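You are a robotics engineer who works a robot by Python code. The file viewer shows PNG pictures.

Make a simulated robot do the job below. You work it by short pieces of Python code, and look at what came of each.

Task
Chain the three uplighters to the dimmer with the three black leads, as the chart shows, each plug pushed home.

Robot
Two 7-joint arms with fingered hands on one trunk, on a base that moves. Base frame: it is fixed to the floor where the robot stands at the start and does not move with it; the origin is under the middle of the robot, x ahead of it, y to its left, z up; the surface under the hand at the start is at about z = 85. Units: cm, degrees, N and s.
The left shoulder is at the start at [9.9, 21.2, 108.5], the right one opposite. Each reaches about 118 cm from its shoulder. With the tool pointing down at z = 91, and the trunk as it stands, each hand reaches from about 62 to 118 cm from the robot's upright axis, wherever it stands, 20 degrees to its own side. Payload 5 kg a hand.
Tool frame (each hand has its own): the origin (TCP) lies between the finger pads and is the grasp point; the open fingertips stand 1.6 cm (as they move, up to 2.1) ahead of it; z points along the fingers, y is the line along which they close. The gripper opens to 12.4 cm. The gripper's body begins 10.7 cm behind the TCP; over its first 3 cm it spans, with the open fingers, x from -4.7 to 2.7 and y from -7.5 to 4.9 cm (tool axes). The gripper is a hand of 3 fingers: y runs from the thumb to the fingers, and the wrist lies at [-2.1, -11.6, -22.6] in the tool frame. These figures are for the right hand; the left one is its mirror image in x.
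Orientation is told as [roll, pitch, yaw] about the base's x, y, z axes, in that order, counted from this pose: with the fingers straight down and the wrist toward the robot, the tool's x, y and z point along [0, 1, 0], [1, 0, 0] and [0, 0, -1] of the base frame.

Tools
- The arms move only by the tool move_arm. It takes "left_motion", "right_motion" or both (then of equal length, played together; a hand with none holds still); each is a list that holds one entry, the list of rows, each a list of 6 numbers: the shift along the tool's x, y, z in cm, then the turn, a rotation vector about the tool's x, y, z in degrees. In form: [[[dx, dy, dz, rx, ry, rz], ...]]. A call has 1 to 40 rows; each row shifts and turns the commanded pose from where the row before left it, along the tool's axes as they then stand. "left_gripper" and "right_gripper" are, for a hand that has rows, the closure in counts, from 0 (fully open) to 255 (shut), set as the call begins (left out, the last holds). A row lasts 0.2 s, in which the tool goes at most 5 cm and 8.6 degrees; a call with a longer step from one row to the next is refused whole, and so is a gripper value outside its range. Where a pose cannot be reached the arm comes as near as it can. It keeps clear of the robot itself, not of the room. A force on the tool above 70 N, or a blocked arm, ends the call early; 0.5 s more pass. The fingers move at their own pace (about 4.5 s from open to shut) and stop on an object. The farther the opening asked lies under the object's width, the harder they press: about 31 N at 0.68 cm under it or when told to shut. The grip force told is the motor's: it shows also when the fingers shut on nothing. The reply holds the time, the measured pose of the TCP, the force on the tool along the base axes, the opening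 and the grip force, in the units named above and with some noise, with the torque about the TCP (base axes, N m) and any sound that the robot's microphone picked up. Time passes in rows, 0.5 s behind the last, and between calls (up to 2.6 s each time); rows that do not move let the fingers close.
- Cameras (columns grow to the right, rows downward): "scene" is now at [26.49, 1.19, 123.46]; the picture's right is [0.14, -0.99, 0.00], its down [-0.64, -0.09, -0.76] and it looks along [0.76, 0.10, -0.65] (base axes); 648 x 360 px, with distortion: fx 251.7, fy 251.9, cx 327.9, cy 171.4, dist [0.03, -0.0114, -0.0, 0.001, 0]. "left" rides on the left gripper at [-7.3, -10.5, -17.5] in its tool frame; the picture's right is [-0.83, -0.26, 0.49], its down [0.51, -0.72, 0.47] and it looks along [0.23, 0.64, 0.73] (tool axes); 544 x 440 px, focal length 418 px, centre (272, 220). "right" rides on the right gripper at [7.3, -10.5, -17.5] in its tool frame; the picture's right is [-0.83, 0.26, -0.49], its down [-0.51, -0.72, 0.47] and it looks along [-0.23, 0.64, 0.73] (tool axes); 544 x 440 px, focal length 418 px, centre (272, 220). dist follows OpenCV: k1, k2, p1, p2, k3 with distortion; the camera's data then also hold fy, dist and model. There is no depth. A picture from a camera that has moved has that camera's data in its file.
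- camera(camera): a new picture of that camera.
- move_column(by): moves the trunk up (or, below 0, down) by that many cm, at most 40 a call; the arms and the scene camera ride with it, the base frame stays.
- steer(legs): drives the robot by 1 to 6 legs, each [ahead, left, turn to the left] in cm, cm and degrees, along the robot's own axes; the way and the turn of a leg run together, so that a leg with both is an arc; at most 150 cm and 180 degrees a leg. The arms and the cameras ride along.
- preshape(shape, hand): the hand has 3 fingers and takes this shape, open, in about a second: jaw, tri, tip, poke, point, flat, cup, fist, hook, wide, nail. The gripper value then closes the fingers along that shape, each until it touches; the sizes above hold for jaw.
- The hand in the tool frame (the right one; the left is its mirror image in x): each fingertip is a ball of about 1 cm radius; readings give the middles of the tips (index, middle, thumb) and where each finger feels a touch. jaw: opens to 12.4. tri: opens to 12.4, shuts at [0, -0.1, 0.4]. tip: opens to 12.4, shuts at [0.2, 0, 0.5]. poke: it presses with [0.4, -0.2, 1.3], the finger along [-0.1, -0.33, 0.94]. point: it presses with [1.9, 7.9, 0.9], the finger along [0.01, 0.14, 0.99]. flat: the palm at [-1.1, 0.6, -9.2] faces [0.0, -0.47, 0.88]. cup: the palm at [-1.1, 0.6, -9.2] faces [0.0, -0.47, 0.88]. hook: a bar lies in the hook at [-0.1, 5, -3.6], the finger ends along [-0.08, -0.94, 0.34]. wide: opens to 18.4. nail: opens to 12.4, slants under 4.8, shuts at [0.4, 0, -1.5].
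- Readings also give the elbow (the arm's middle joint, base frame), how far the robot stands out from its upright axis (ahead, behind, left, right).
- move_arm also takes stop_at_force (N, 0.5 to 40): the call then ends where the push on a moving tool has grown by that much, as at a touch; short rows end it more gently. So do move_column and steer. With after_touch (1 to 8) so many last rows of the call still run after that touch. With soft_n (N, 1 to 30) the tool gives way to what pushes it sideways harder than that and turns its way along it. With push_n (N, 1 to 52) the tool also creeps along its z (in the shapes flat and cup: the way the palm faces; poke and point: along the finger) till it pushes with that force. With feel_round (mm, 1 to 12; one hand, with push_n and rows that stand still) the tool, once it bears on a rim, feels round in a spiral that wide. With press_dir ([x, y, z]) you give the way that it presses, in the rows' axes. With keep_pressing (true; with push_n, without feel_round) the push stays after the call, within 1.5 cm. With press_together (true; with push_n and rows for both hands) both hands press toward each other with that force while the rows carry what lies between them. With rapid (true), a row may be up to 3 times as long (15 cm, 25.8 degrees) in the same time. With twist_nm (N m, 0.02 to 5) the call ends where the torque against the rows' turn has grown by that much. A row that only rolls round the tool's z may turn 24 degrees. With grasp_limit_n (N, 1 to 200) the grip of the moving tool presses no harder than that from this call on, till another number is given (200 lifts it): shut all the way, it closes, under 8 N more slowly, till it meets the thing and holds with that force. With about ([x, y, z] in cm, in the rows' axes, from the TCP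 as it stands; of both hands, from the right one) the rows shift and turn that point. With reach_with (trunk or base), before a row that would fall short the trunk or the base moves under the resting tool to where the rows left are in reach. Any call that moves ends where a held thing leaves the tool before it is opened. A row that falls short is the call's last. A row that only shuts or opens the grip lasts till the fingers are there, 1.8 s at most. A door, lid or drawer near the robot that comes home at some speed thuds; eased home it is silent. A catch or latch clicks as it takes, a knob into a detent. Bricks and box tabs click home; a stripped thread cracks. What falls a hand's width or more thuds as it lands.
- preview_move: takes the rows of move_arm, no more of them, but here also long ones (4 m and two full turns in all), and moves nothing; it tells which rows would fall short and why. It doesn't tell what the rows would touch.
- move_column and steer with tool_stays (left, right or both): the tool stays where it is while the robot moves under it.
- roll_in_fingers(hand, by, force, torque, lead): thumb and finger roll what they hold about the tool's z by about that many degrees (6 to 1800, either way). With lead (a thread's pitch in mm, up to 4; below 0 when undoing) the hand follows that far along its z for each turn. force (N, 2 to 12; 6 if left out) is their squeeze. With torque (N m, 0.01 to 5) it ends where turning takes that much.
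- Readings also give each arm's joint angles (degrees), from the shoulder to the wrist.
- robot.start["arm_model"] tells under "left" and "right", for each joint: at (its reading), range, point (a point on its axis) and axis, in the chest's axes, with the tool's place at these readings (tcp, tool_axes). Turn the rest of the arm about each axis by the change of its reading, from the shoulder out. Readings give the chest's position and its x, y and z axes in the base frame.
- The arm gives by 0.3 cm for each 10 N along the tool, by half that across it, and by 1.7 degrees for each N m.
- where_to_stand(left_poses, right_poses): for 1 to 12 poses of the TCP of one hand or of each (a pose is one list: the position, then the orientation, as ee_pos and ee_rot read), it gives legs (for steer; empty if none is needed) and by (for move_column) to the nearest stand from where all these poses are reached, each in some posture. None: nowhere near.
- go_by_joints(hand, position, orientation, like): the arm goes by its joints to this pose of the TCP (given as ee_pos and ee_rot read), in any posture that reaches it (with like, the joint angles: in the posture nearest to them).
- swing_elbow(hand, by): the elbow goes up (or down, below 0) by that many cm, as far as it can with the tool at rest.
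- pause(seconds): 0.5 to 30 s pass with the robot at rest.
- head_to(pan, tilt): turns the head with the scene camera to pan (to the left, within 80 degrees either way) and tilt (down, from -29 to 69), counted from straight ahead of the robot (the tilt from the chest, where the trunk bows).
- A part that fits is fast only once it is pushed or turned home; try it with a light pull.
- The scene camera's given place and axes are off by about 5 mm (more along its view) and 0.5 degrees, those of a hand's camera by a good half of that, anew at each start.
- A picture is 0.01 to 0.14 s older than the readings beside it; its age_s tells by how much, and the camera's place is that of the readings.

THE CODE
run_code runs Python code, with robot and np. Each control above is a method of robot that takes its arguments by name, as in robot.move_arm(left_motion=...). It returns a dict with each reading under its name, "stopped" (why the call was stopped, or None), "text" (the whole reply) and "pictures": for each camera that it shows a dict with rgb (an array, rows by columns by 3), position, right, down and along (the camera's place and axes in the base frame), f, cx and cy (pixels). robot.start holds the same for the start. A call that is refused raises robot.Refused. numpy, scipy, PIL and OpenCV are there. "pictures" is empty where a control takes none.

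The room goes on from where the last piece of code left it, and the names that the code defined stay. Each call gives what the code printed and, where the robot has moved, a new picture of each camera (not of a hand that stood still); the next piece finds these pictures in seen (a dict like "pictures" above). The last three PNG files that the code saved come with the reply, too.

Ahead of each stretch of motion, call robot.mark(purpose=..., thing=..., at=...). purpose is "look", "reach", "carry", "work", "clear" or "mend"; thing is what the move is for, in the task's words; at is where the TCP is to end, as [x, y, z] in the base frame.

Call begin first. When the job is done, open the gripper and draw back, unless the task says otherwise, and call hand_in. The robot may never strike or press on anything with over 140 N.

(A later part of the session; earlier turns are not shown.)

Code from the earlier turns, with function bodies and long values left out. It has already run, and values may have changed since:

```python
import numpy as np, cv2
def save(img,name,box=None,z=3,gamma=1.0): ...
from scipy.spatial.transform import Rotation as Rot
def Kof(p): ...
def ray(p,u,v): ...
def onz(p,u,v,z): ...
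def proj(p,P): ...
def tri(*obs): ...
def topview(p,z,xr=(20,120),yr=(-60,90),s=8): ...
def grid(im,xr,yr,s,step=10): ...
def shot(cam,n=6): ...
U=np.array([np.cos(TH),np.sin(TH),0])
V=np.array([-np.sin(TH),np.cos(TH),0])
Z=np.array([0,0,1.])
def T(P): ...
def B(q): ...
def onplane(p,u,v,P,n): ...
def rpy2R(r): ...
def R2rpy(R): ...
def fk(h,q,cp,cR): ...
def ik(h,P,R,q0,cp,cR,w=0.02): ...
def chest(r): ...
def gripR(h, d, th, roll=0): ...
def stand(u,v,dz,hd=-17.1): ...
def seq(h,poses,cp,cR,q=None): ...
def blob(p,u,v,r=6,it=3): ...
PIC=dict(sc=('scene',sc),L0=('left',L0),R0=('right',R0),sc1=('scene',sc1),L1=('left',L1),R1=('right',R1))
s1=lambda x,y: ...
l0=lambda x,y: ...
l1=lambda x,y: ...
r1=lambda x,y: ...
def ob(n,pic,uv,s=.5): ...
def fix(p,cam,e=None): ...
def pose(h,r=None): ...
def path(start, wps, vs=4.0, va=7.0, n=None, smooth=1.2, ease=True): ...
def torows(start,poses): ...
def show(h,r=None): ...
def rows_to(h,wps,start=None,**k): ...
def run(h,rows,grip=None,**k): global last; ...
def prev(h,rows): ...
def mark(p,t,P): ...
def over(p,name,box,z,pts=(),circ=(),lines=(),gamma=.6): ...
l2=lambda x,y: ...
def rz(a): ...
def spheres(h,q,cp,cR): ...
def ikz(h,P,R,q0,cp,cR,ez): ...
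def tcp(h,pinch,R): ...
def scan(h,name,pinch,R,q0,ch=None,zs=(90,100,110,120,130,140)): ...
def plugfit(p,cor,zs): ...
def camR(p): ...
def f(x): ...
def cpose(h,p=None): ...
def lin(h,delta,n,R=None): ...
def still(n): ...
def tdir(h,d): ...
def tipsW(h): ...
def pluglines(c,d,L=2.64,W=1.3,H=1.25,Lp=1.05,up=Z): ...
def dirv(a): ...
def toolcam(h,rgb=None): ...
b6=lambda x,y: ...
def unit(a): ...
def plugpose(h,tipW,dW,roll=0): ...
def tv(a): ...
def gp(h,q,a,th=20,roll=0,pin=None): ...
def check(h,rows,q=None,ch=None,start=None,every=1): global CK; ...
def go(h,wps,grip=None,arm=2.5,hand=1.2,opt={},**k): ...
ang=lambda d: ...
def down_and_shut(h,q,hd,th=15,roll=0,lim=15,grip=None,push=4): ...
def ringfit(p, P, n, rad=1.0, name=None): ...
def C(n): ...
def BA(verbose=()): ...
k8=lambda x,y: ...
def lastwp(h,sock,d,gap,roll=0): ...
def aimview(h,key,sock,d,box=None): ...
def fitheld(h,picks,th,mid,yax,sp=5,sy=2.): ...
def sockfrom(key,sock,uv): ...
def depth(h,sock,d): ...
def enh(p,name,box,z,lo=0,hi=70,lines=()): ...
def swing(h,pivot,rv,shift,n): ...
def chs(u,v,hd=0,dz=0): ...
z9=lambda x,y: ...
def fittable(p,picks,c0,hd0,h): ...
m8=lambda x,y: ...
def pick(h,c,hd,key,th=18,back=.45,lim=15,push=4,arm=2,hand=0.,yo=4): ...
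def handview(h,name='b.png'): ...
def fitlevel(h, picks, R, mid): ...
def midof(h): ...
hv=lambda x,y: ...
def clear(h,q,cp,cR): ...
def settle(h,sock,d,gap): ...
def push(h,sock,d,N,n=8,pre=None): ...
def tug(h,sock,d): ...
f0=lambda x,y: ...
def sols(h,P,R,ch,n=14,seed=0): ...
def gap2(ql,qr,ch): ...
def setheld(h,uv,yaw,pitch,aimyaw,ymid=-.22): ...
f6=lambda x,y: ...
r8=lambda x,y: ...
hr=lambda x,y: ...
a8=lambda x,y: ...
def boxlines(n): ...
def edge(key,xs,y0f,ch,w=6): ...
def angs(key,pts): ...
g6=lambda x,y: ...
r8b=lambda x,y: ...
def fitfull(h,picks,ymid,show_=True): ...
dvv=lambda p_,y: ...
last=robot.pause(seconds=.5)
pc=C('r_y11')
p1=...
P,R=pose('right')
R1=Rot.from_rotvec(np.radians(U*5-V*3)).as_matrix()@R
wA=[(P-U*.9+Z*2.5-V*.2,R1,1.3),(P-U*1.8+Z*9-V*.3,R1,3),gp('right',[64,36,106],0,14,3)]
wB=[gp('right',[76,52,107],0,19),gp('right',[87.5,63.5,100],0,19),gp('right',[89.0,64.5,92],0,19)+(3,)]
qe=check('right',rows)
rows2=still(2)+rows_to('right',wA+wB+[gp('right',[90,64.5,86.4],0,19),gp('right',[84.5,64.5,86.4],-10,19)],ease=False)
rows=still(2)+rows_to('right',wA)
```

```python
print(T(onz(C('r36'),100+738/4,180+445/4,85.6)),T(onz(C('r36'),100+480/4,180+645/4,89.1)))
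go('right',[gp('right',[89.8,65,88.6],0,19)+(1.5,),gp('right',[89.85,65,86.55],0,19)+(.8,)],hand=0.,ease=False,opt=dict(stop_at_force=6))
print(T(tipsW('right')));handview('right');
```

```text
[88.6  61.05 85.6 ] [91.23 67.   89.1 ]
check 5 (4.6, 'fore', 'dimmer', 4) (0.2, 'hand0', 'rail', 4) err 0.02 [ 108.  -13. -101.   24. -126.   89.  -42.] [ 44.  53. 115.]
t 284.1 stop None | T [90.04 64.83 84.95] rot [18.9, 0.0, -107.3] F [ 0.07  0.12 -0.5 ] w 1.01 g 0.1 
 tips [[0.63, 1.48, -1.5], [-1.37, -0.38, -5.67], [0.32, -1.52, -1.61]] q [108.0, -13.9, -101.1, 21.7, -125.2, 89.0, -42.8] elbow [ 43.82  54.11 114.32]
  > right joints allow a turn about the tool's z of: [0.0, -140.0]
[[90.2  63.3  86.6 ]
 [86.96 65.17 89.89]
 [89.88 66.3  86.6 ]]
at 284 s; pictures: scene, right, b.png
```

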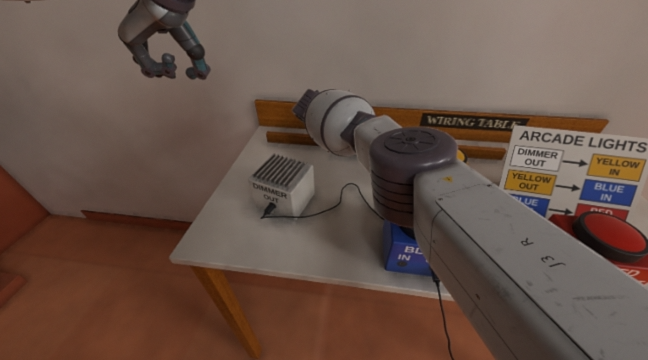

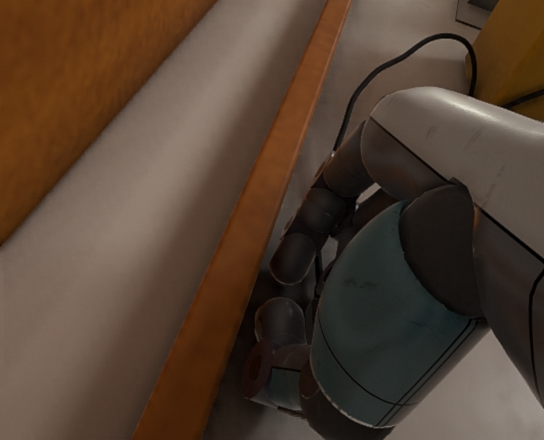

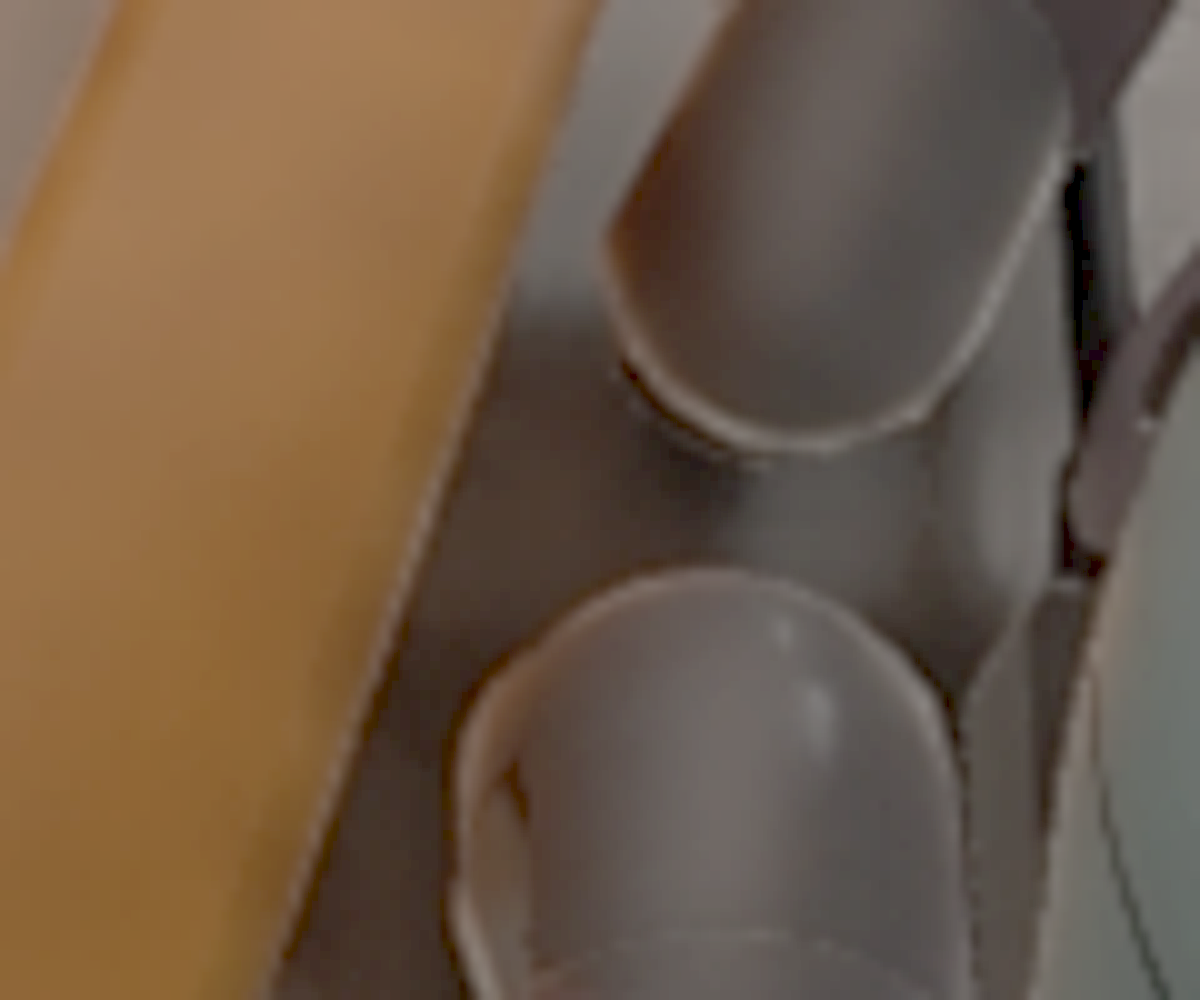

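```python
PIC['r37']=('right',shot('right',4));cn=T(onz(C('r37'),*hr(1035,590),86.26));print(cn)
vm=cn[1]+1.25;assert 65<vm<66.3
mark('work','third black lead',gp('right',[84,vm,86.45],-14,19)[0])
go('right',[gp('right',[89.7,vm,86.45],-3,19)+(.4,),gp('right',[87.5,vm,86.45],-12,19)+(.9,),gp('right',[84,vm,86.45],-14,19)+(1.0,)],grip=247,hand=0.,ease=False)
print(T(tipsW('right')));PIC['r38']=('right',handview('right'));
```

```text
[88.6  64.51 86.26]
check 9 (2.6, 'fore', 'dimmer', 8) (0.4, 'hand0', 'rail', 0) err 1.55 [ 106.  -23.  -99.    7. -125.   97.  -37.] [ 40.  61. 114.]
Traceback (most recent call last):
  File "code126", line 4, in <module>
    go('right',[gp('right',[89.7,vm,86.45],-3,19)+(.4,),gp('right',[87.5,vm,86.45],-12,19)+(.9,),gp('right',[84,vm,86.45],-14,19)+(1.0,)],grip=247,hand=0.,ease=False)
    ~~^^^^^^^^^^^^^^^^^^^^^^^^^^^^^^^^^^^^^^^^^^^^^^^^^^^^^^^^^^^^^^^^^^^^^^^^^^^^^^^^^^^^^^^^^^^^^^^^^^^^^^^^^^^^^^^^^^^^^^^^^^^^^^^^^^^^^^^^^^^^^^^^^^^^^^^^^^^^^^^^
  File "code25", line 13, in go
    assert 'every row is in reach' in x['text'],x['text']
           ^^^^^^^^^^^^^^^^^^^^^^^^^^^^^^^^^^^^
AssertionError: right hand would fall short: row 5 (row 5: the arm is stretched; short by 0.7 cm and 3.0 degrees; another posture of the arm reaches the last pose; with reach_with the robot looks for a place from which the rows are in reach)
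right fingertips at the last pose, as now bent (base frame): [[98.8, 36.6, 86.3], [97.0, 39.9, 89.7], [100.1, 39.5, 86.4]]
at 284 s; pictures: scene
```

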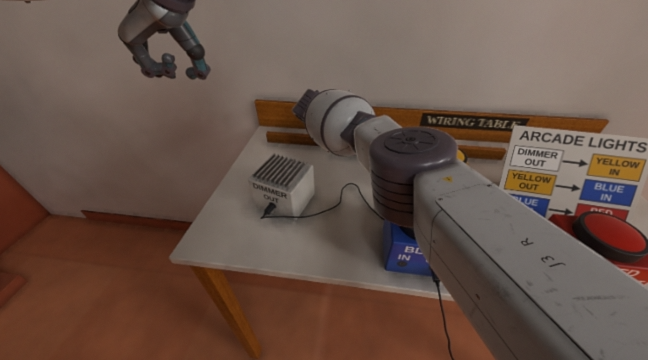

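```python
go('right',[gp('right',[89.3,vm-.1,86.5],0,19)+(.5,),gp('right',[87.5,vm,86.45],-2,19)+(.9,),gp('right',[84,vm,86.45],-9,19)+(1.0,)],grip=247,hand=0.,ease=False)
print(T(tipsW('right')));PIC['r38']=('right',handview('right'));
```

```text
check 8 (3.8, 'wrist', 'dimmer', 7) (0.5, 'hand0', 'rail', 0) err 0.02 [ 109.   -8. -100.   40. -123.  101.  -26.] [ 45.  49. 115.]
t 286.4 stop stopped in row 8 (right hand): the held thing left the tool; the commanded pose is now the measured one | T [84.03 65.51 84.73] rot [19.3, -0.2, -115.8] F [ 0.19  0.06 -0.3 ] w 0.28 g 0.1 
 tips [[0.59, 1.21, -1.38], [-1.25, -0.51, -5.74], [0.35, -1.21, -1.6]] q [108.7, -7.1, -99.9, 40.7, -123.4, 100.9, -25.9] elbow [ 44.84  48.46 115.3 ]
  > right joints allow a turn about the tool's z of: [20.0, -160.0]
  > stopped in row 8 (right hand): the held thing left the tool; the commanded pose is now the measured one
[[83.94 64.   86.42]
 [81.06 66.19 89.92]
 [84.01 66.44 86.54]]
at 286 s; pictures: scene, right, b.png
```

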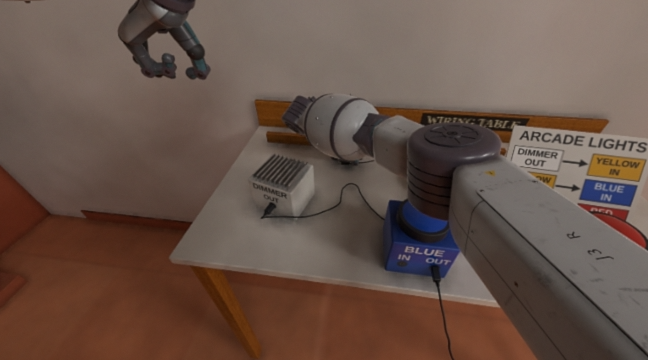

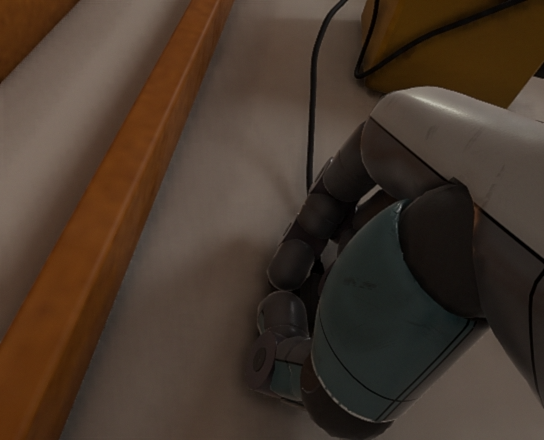

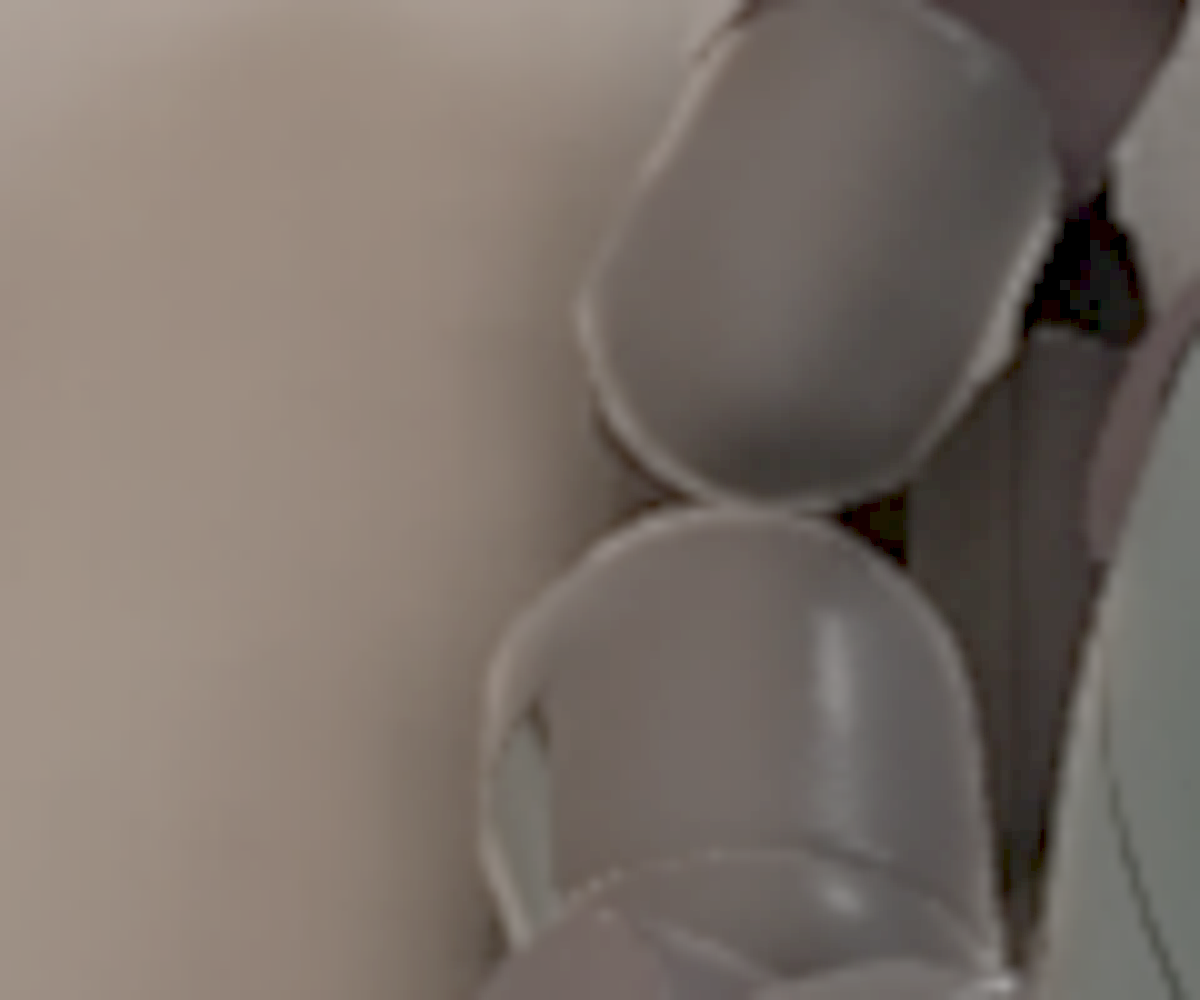

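```python
a=onz(C('r38'),*hr(1030,330),86.26);b=onz(C('r38'),*hr(1015,800),86.26);hd1=ang(b-a);p1=a+tv(hd1)*1.33+tv(hd1+90)*.62-Z*.62;print(T(a),hd1,T(p1))
assert 85<hd1<108
q=T(p1-tv(hd1)*.45)
wps=[gp('right',[84.8,65.5,90],-5,19)+(1.5,),gp('right',[84,65,92],40,19),gp('right',[q[0],q[1],91],hd1-4,19),gp('right',[q[0],q[1],88.8],hd1-4,19)+(1.5,)]
mark('reach','third black lead',gp('right',[q[0],q[1],86.2],hd1-4,19)[0])
go('right',wps,grip=208)
PIC['r_p1']=('right',shot('right',6))
over(C('r_p1'),'a.png',(194,230,334,370),8,gamma=.5)
```

```text
[82.62 63.77 86.26] 91.4 [81.96 65.09 85.64]
check 20 (3.9, 'wrist', 'dimmer', 0) (4.4, 'hand0', 'rail', 19) err 0.02 [ 116.   24. -106.   81. -123.   43.  -96.] [ 44.  23. 120.]
t 290.8 stop None | T [82.06 64.68 87.16] rot [19.0, -0.2, -19.9] F [ 0.32 -0.01  0.1 ] w 2.07 g 0.0 
 tips [[0.55, 2.1, -1.44], [-1.32, -0.44, -5.63], [0.28, -2.24, -1.57]] q [115.4, 24.2, -105.1, 80.5, -123.3, 43.7, -96.1] elbow [ 43.48  23.07 120.27]
  > right joints allow a turn about the tool's z of: [110.0, -30.0]
at 291 s; pictures: scene, right, a.png
```

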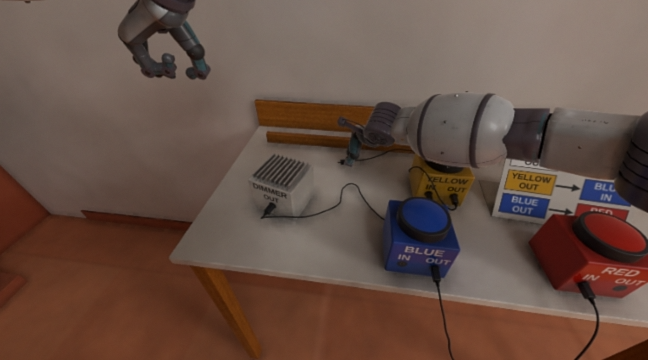

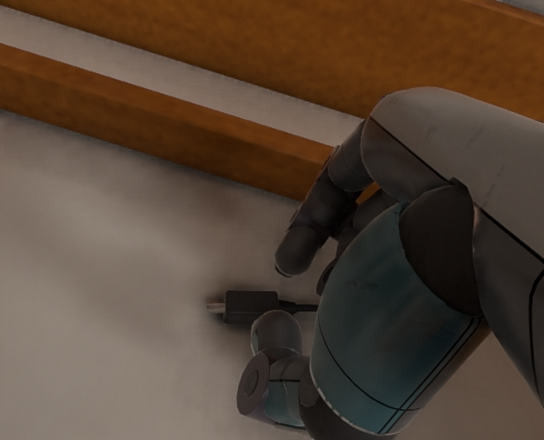

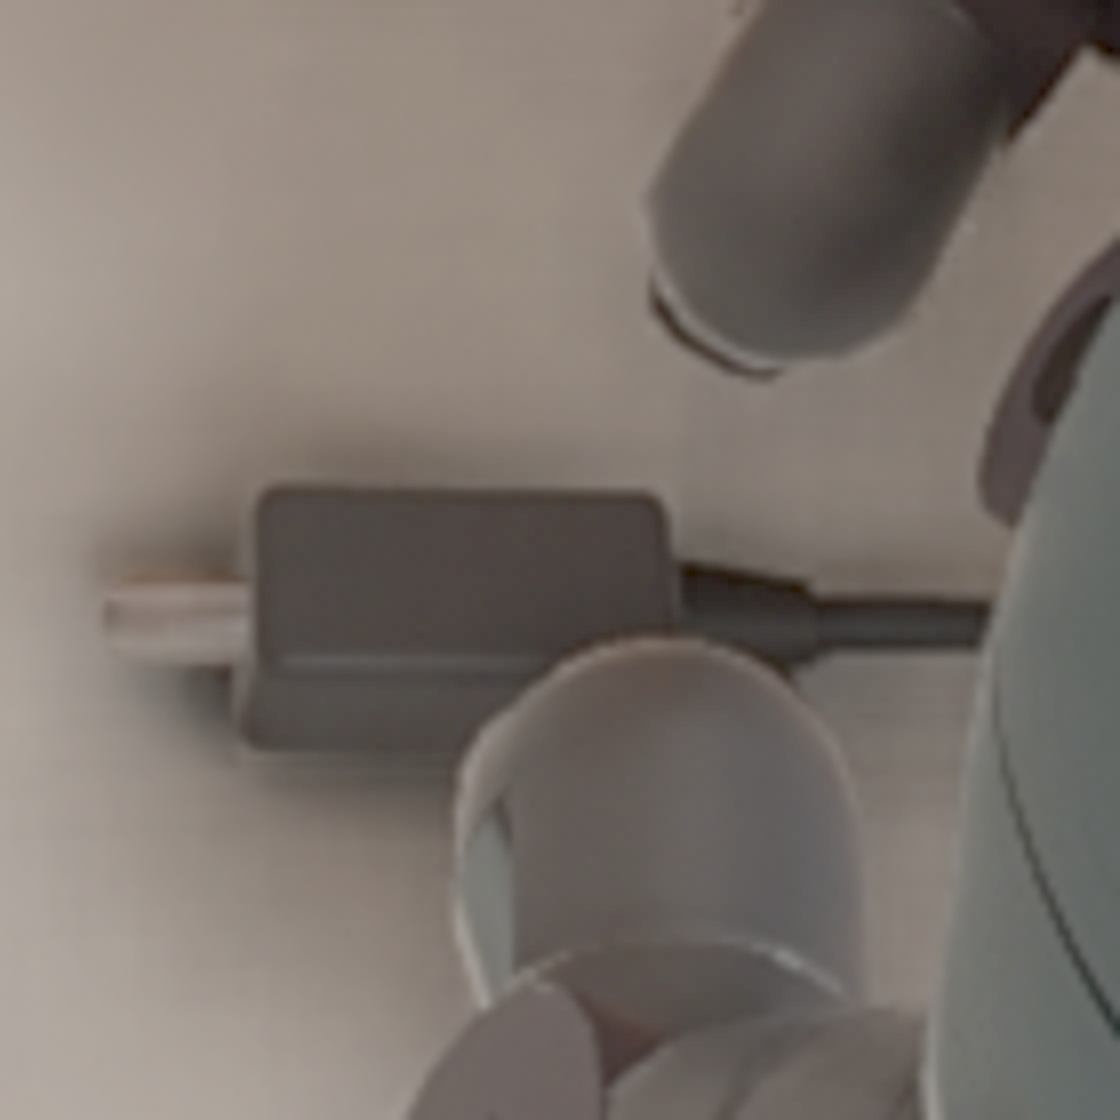

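```python
p1,hd1=fittable(C('r_p1'),{'tip':r8(100,618),(1,1,1):r8(255,484),(-1,1,1):r8(665,490),(1,-1,-1):r8(240,750),(1,-1,1):r8(252,662)},p1,105,'right')
q=T(p1-tv(hd1)*.45);ch=chest(last);q0=np.array(last['right_joint angles'],float)
for th in(19,22):
    P_,R_=gp('right',[q[0],q[1],86.3],hd1-6,th);qq,e=ik('right',P_,R_,q0,*ch);print(th,T(fk('right',qq,*ch)[2][3]).round(),qq.round(),clear('right',qq,*ch))
    for ez in(126,132):
        qq,e=ikz('right',P_,R_,qq,*ch,ez);print('  ',ez,qq.round(),round(e,2),clear('right',qq,*ch))
```

```text
plug [82.59 65.77 85.64] 108.0 [-0.3 -0.2  0.   0.4 -0.7  0.4 -0.2 -0.5  1.   0. ]
19 [ 44.  24. 118.] [ 112.   23. -104.   73. -108.   35. -124.] ((3.1, 'fore', 'yring'), (3.0, 'hand4', 'rail'))
   126 [ 124.   18. -125.   73.  -96.   22. -119.] 0.0 ((5.7, 'fore', 'yring'), (2.9, 'hand4', 'rail'))
   132 [ 132.   11. -143.   73.  -79.   10. -121.] 0.0 ((7.1, 'wrist', 'yring'), (2.9, 'hand4', 'rail'))
22 [ 43.  23. 117.] [ 111.   24. -102.   73. -106.   33. -126.] ((2.2, 'fore', 'yring'), (2.9, 'hand4', 'rail'))
   126 [ 124.   19. -126.   73.  -91.   19. -122.] 0.0 ((5.1, 'fore', 'yring'), (2.9, 'hand4', 'rail'))
   132 [ 132.   11. -144.   73.  -64.    7. -133.] 0.0 ((5.3, 'wrist', 'yring'), (2.9, 'hand4', 'rail'))
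at 291 s; pictures: none, as the robot has not moved
```

```python
last=robot.swing_elbow(hand='right',by=6);show('right')
PIC['r_p1b']=('right',shot('right',2))
pick('right',p1,hd1,'r_p1',th=21,back=.45,lim=22,push=5,yo=5)
```

```text
t 292.0 stop None | T [82.07 64.65 87.17] rot [19.0, -0.1, -19.8] F [ 1.3  -1.17 -0.1 ] w 2.07 g 0.1 
 tips [[0.55, 2.1, -1.44], [-1.32, -0.44, -5.63], [0.28, -2.24, -1.57]] q [123.8, 21.0, -119.2, 80.5, -118.9, 35.8, -88.6] elbow [ 44.39  25.1  126.16]
check 4 (4.1, 'fore', 'yring', 3) (2.9, 'hand4', 'rail', 3) err 0.07 [ 119.   21. -117.   73.  -97.   25. -124.] [ 45.  25. 123.]
t 293.3 stop None | T [82.89 65.69 84.77] rot [21.1, 0.1, -4.0] F [ 0.58 -0.87  0.3 ] w 2.07 g 0.0 
 tips [[0.55, 2.1, -1.44], [-1.32, -0.44, -5.63], [0.28, -2.24, -1.57]] q [120.8, 20.1, -119.5, 72.3, -94.3, 23.5, -124.7] elbow [ 44.7   25.69 123.78]
  > right joints allow a turn about the tool's z of: [110.0, 0.0]
t 294.1 stop None | T [82.91 65.55 84.45] rot [21.2, -0.1, -4.2] F [-0.38 -0.12  5.5 ] w 2.12 g 0.2 
 tips [[0.55, 2.1, -1.44], [-1.32, -0.44, -5.63], [0.28, -2.22, -1.72]] q [120.6, 20.1, -119.5, 72.2, -94.5, 23.4, -124.5] elbow [ 44.42  25.79 123.46]
  > left_mean force: [-0.12, 0.13, -0.12]
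  > right_mean force: [-0.74, -0.14, 2.22]
  > right_touch: [[-0.13, 1.42, -0.64], -, [-0.25, -1.35, -0.6]]
  > right joints allow a turn about the tool's z of: [110.0, 0.0]
[[84.78 65.99 86.12]
 [83.03 62.25 89.36]
 [80.65 64.68 86.29]]
along -0.4514092870676839
t 296.7 stop None | T [82.7  65.59 84.5 ] rot [21.2, -0.2, -4.2] F [0.65 0.62 4.6 ] w 0.88 g 22.8 
 tips [[0.58, 1.28, -1.41], [-1.29, -0.3, -7.1], [0.31, -1.52, -1.7]] q [120.6, 20.1, -119.5, 72.3, -94.9, 23.2, -124.2] elbow [ 44.42  25.79 123.46]
  > left_mean force: [0.13, -0.02, -0.1]
  > right_mean force: [-0.94, 0.84, 5.53]
  > right_touch: [[0.07, 0.74, -0.9], -, [0.15, -0.87, -1.1]]
  > right joints allow a turn about the tool's z of: [110.0, 0.0]
[[84.05 65.99 86.13]
 [83.34 61.92 90.74]
 [81.4  65.02 86.3 ]]
at 297 s; pictures: scene, right, b.png
```

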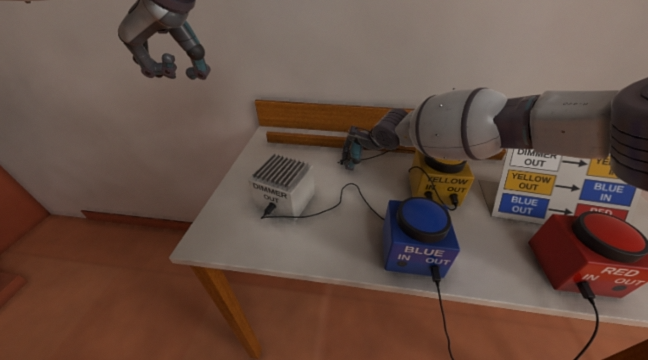

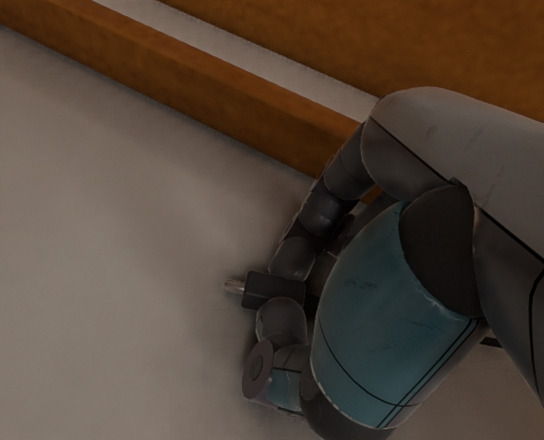

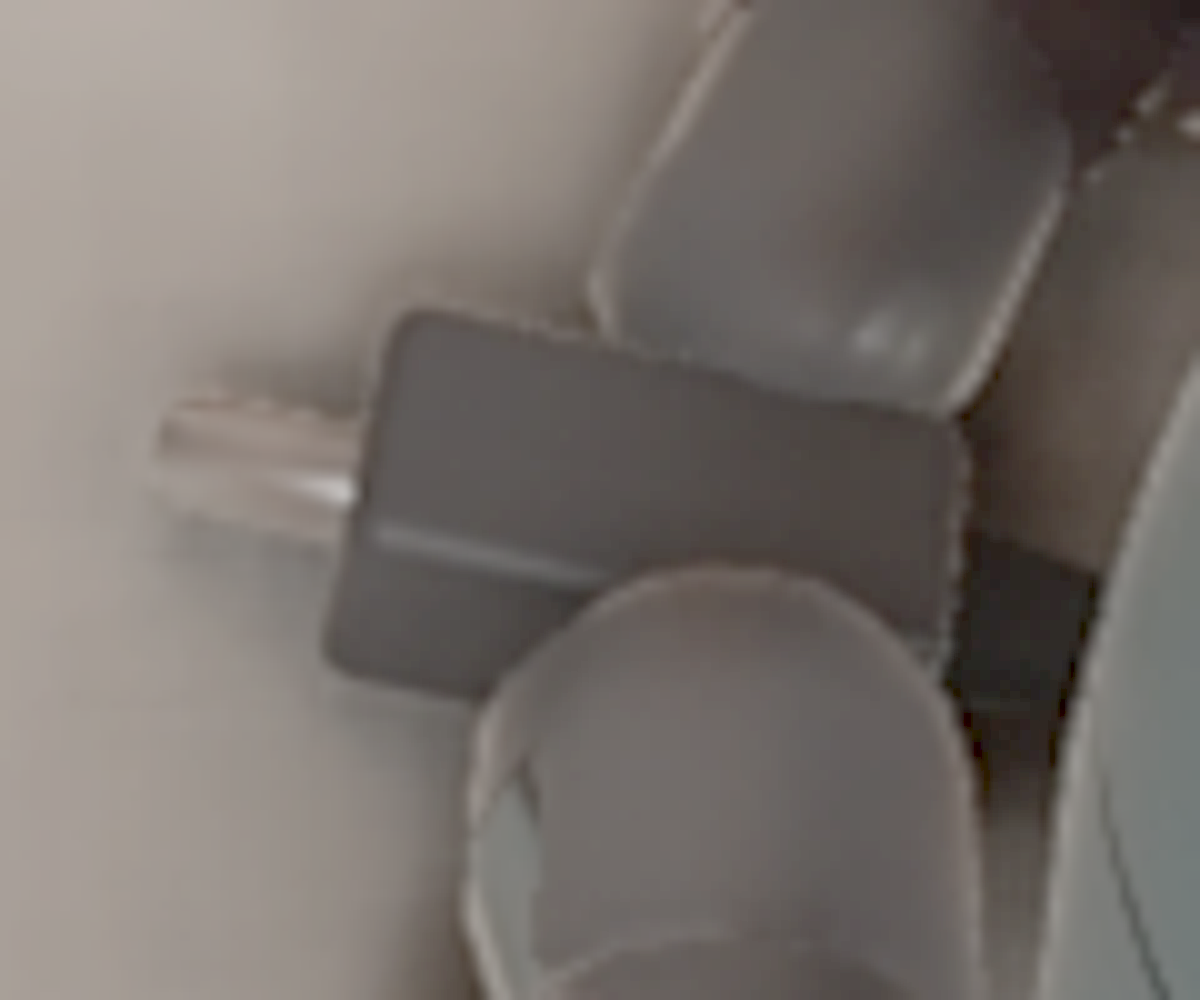

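```python
fitlevel('right',{'tip':hr(152,456),(1,1,1):hr(398,304),(-1,1,1):hr(968,424),(1,-1,-1):hr(318,668),(1,-1,1):hr(348,525)},cpose('right')[1],midof('right'))
setheld('right',hr(152,456),-8,21,-6.5,ymid=-.1)
sk=B([44.72,50.5,88.95])
P,R=pose('right')
w1=[(P+Z*2.5,R,1.2),gp('right',[81,68,97],98,28)+(3,),gp('right',[77,66,118],88,42),gp('right',[70,52,134],82,48),gp('right',[60,30,135],78,48)]
rows=rows_to('right',w1);qe=check('right',rows);print(robot.preview_move(right_motion=[rows])['text'])
ql=np.array(last['left_joint angles']);q=np.array(last['right_joint angles'],float)
for w in w1:
    q,e=ik('right',w[0],w[1],q,*chest(last));print(q.round(),gap2(ql,q,chest(last)))
for du in(-24,-30):
    ch=chs(-8.5+du,60.4);st=(w1[-1][0]+U*du,w1[-1][1])
    w2=[gp('right',[23,28,118],70,36),gp('right',[22,33,102],52,25),gp('right',[28,45,92],18,21),lastwp('right',sk+Z*.5,U,7)+(3,),lastwp('right',sk,U,2.5)+(2,)]
    r2=rows_to('right',w2,start=st);check('right',r2,q=qe,ch=ch,start=st);q=qe
    for w in w2:
        q,e=ik('right',w[0],w[1],q,*ch);print('  ',q.round(),round(e,2),T(fk('right',q,*ch)[2][3]).round())
```

```text
centre-mid [ 0.46 -0.03 -0.38] ang [3.53 7.45] d [ 0.92 -0.13  0.36] tip [ 2.87 -0.47 -0.2 ] z 85.73095892283969 [ 0.4 -1.3 -0.4  0.6 -0.9 -0.2  0.4  0.4  0.6  0.3 -0.5  0.6]
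tip [ 2.85 -0.48 -0.15] [ 2.86 -0.45 -0.15]
check 25 (4.6, 'fore', 'yring', 0) (3.0, 'hand4', 'rail', 0) err 0.02 [ 158.   77. -104.  112.  -77.   52. -114.] [ 10.  -6. 132.]
every row is in reach
right fingertips at the last pose, as now bent (base frame): [[68.0, 10.3, 134.8], [63.9, 6.2, 137.2], [65.2, 11.3, 134.8]]
[ 122.   21. -119.   74.  -94.   25. -124.] (32.3, 'hand5', 'hand10')
[ 128.   23. -117.   80.  -97.   26. -111.] (27.7, 'hand5', 'hand10')
[ 140.   33. -111.   94.  -98.   31.  -91.] (22.3, 'wrist', 'hand10')
[ 151.   51. -105.  104.  -87.   41.  -95.] (30.5, 'wrist', 'hand5')
[ 155.   77. -102.  112.  -77.   52. -113.] (48.9, 'wrist', 'hand5')
check 23 (12.4, 'w7', 'blue', 22) (4.4, 'hand5', 'blue', 22) err 2.09 [ 117.   25. -107.  103. -116.  110.    2.] [ 19.  22. 121.]
   [ 153.   96. -107.  137. -101.   60. -101.] 0.06 [-26.  -9. 121.]
   [ 138.   81. -116.  144. -133.   72.  -63.] 2.33 [-14.  -7. 125.]
   [ 121.   41. -112.  132. -129.  105.   -9.] 0.1 [ 13.  10. 124.]
   [ 115.   27. -105.  110. -116.  114.    7.] 0.04 [ 19.  21. 120.]
   [ 115.   26. -105.  103. -117.  111.    2.] 0.01 [ 19.  22. 120.]
check 22 (12.4, 'w7', 'blue', 21) (4.4, 'hand5', 'blue', 21) err 0.03 [ 118.   22. -108.   94. -116.  106.   -4.] [ 14.  24. 122.]
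   [ 152.   89. -110.  130. -102.   56. -100.] 0.07 [-27.  -8. 125.]
   [ 138.   76. -117.  140. -136.   71.  -60.] 0.11 [-17.  -6. 127.]
   [ 122.   40. -112.  124. -129.  101.  -14.] 0.09 [  8.  11. 125.]
   [ 116.   25. -106.  101. -116.  110.    0.] 0.04 [ 14.  22. 121.]
   [ 116.   23. -106.   94. -118.  107.   -5.] 0.01 [ 14.  24. 121.]
at 297 s; pictures: scene
```

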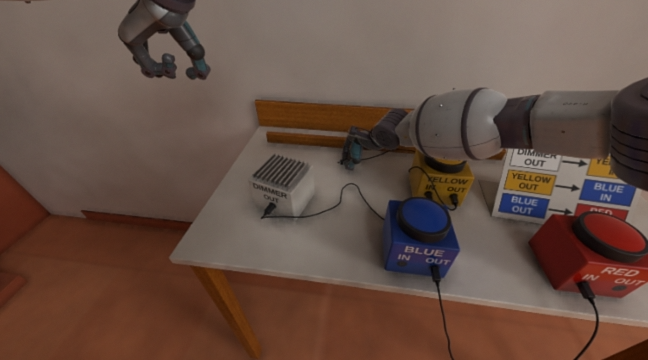

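```python
w1[-1]=gp('right',[61,30,130],78,48)
mark('carry','third black lead',lastwp('right',sk,U,0)[0])
go('right',w1)
PIC['s39']=('scene',shot('scene',6))
over(C('s39'),'a.png',(330,0,648,290),4,gamma=.7)
handview('right');
```

```text
check 25 (4.6, 'fore', 'yring', 0) (3.0, 'hand4', 'rail', 0) err 0.02 [ 154.   78. -107.  113.  -79.   47. -114.] [ 10.  -7. 130.]
t 302.1 stop None | T [ 61.66  30.64 128.43] rot [48.1, 0.6, -28.6] F [1.46 0.03 0.  ] w 0.83 g 9.4 
 tips [[0.58, 1.28, -1.41], [-1.26, -0.17, -7.22], [0.38, -1.64, -1.74]] q [149.7, 77.8, -101.9, 112.6, -78.9, 47.8, -115.0] elbow [ 10.24  -6.92 129.47]
  > right_touch: [[0.47, 0.61, -1.26], -, [0.41, -0.84, -1.56]]
  > right joints allow a turn about the tool's z of: [320.0, -30.0]
at 303 s; pictures: scene, right, a.png, b.png
```

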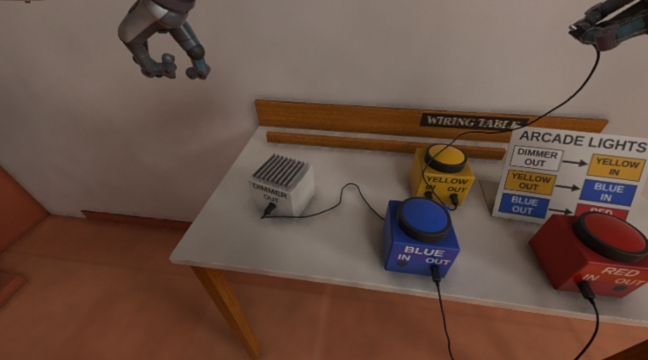

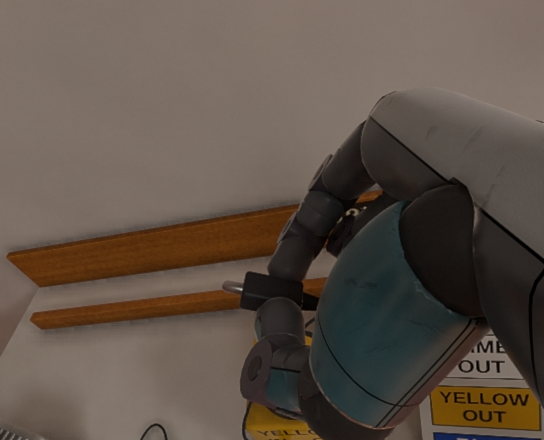

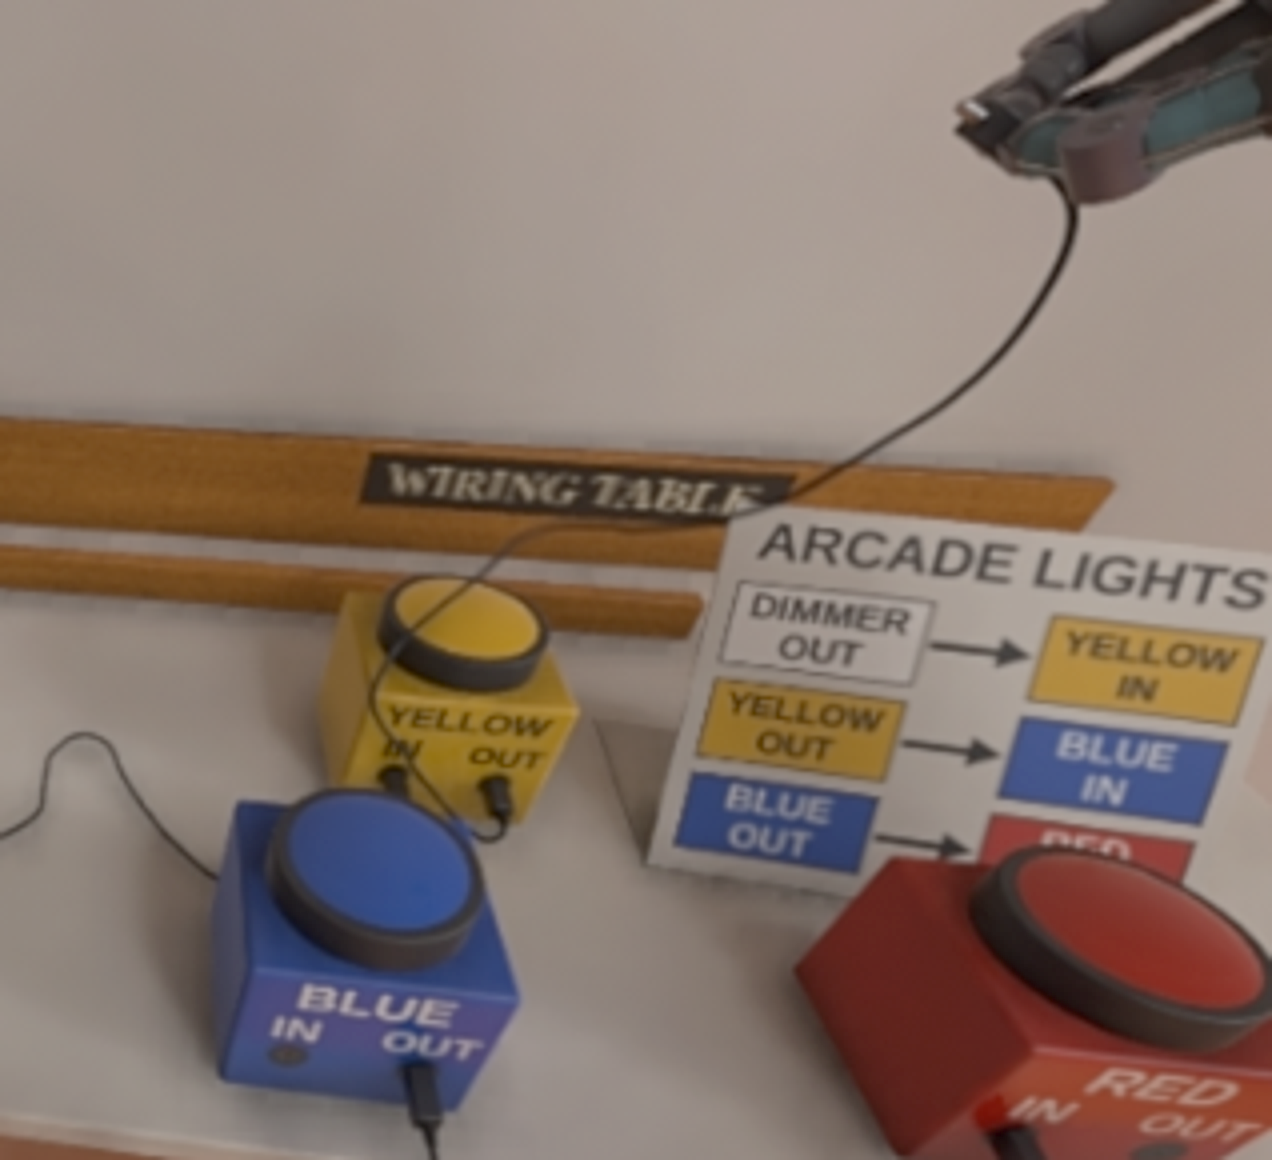

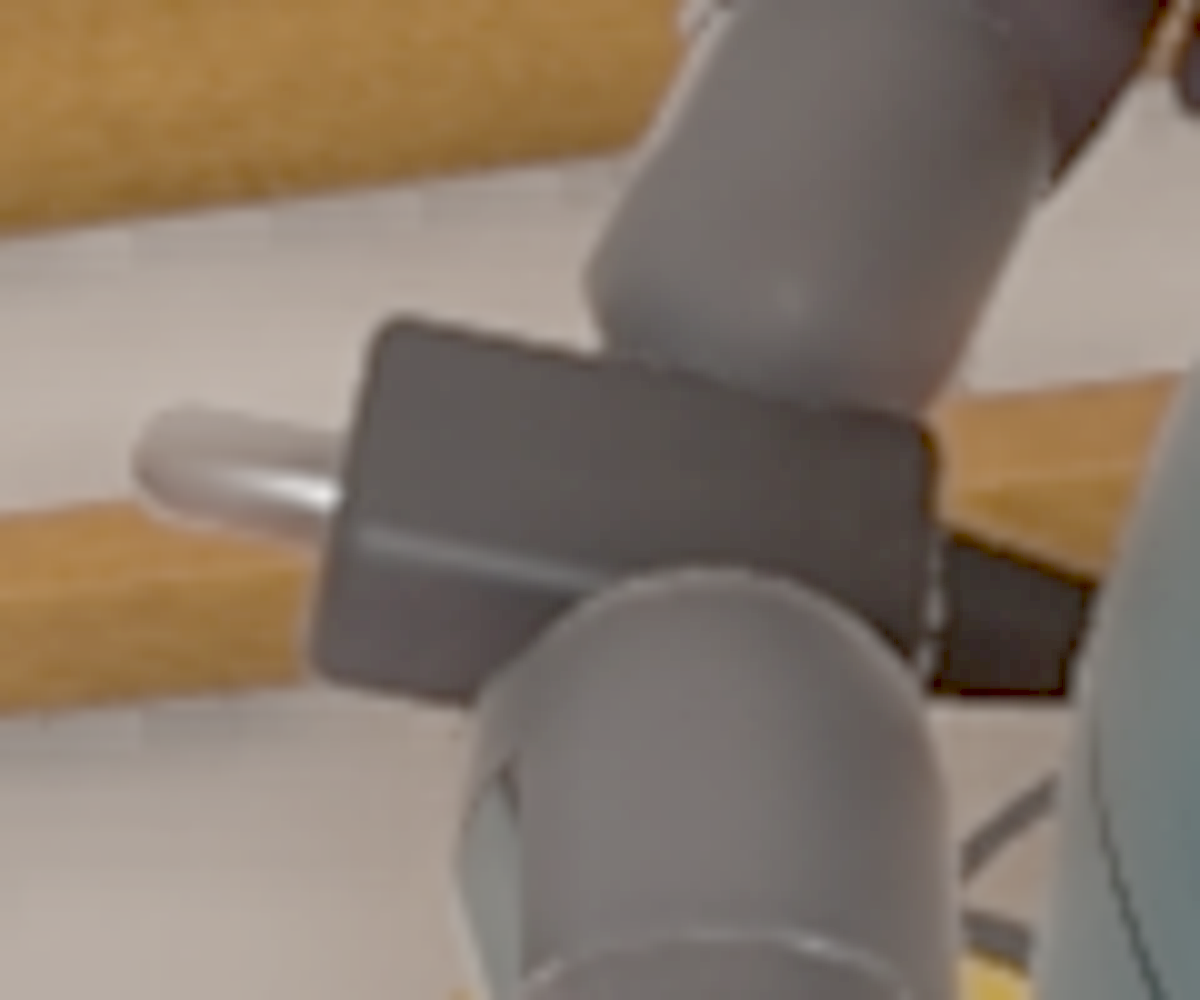

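```python
over(C('s39'),'a.png',(480,105,550,150),16,gamma=.7)
PIC['r39']=('right',shot('right',6));over(C('r39'),'b.png',(200,280,544,440),4,gamma=.6)
```

```text
at 303 s; pictures: a.png, b.png
```

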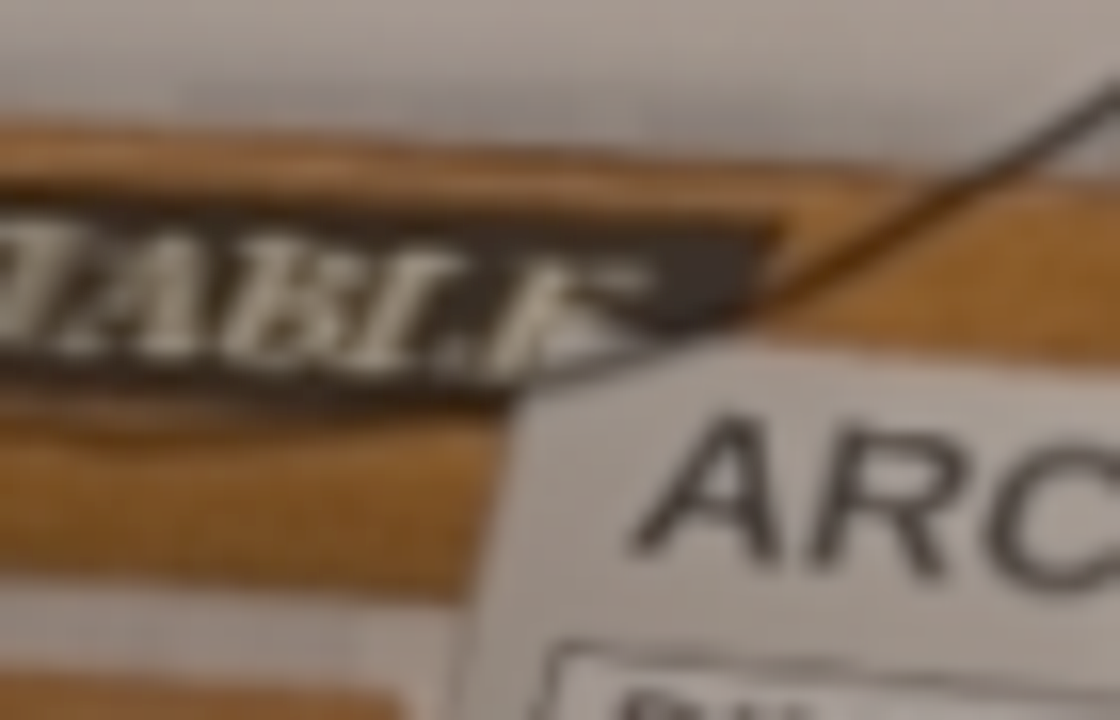

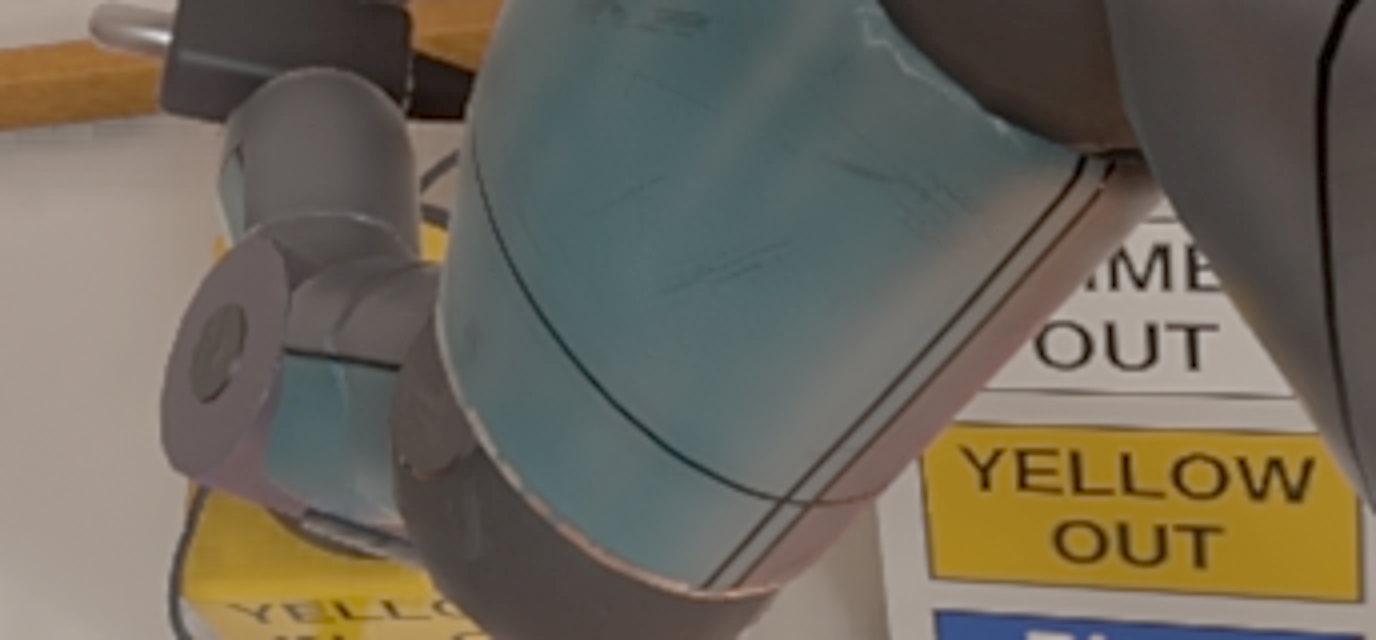

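```python
last=robot.steer(legs=[[-30,1,0]]);show('right');print(T(np.r_[last['robot x, y, heading'][:2],0]),last['robot x, y, heading'])
PIC['s40']=('scene',shot('scene',6))
over(C('s40'),'a.png',(330,0,648,290),4,gamma=.7,pts=[sk])
handview('right');
```

```text
t 305.3 stop None | T [ 31.07  31.88 128.38] rot [48.1, 0.5, -28.7] F [-0.1  -0.03  0.  ] w 0.83 g 9.7 
 tips [[0.58, 1.28, -1.41], [-1.26, -0.17, -7.22], [0.38, -1.64, -1.74]] q [149.8, 77.9, -101.9, 112.8, -79.6, 47.7, -114.2] elbow [-20.02  -5.65 129.33]
  > right_touch: [[0.46, 0.66, -1.37], -, [0.4, -0.79, -1.6]]
[-39.45  61.59   0.  ] [-19.59, 70.47, -17.0]
at 306 s; pictures: scene, right, left, a.png, b.png
```

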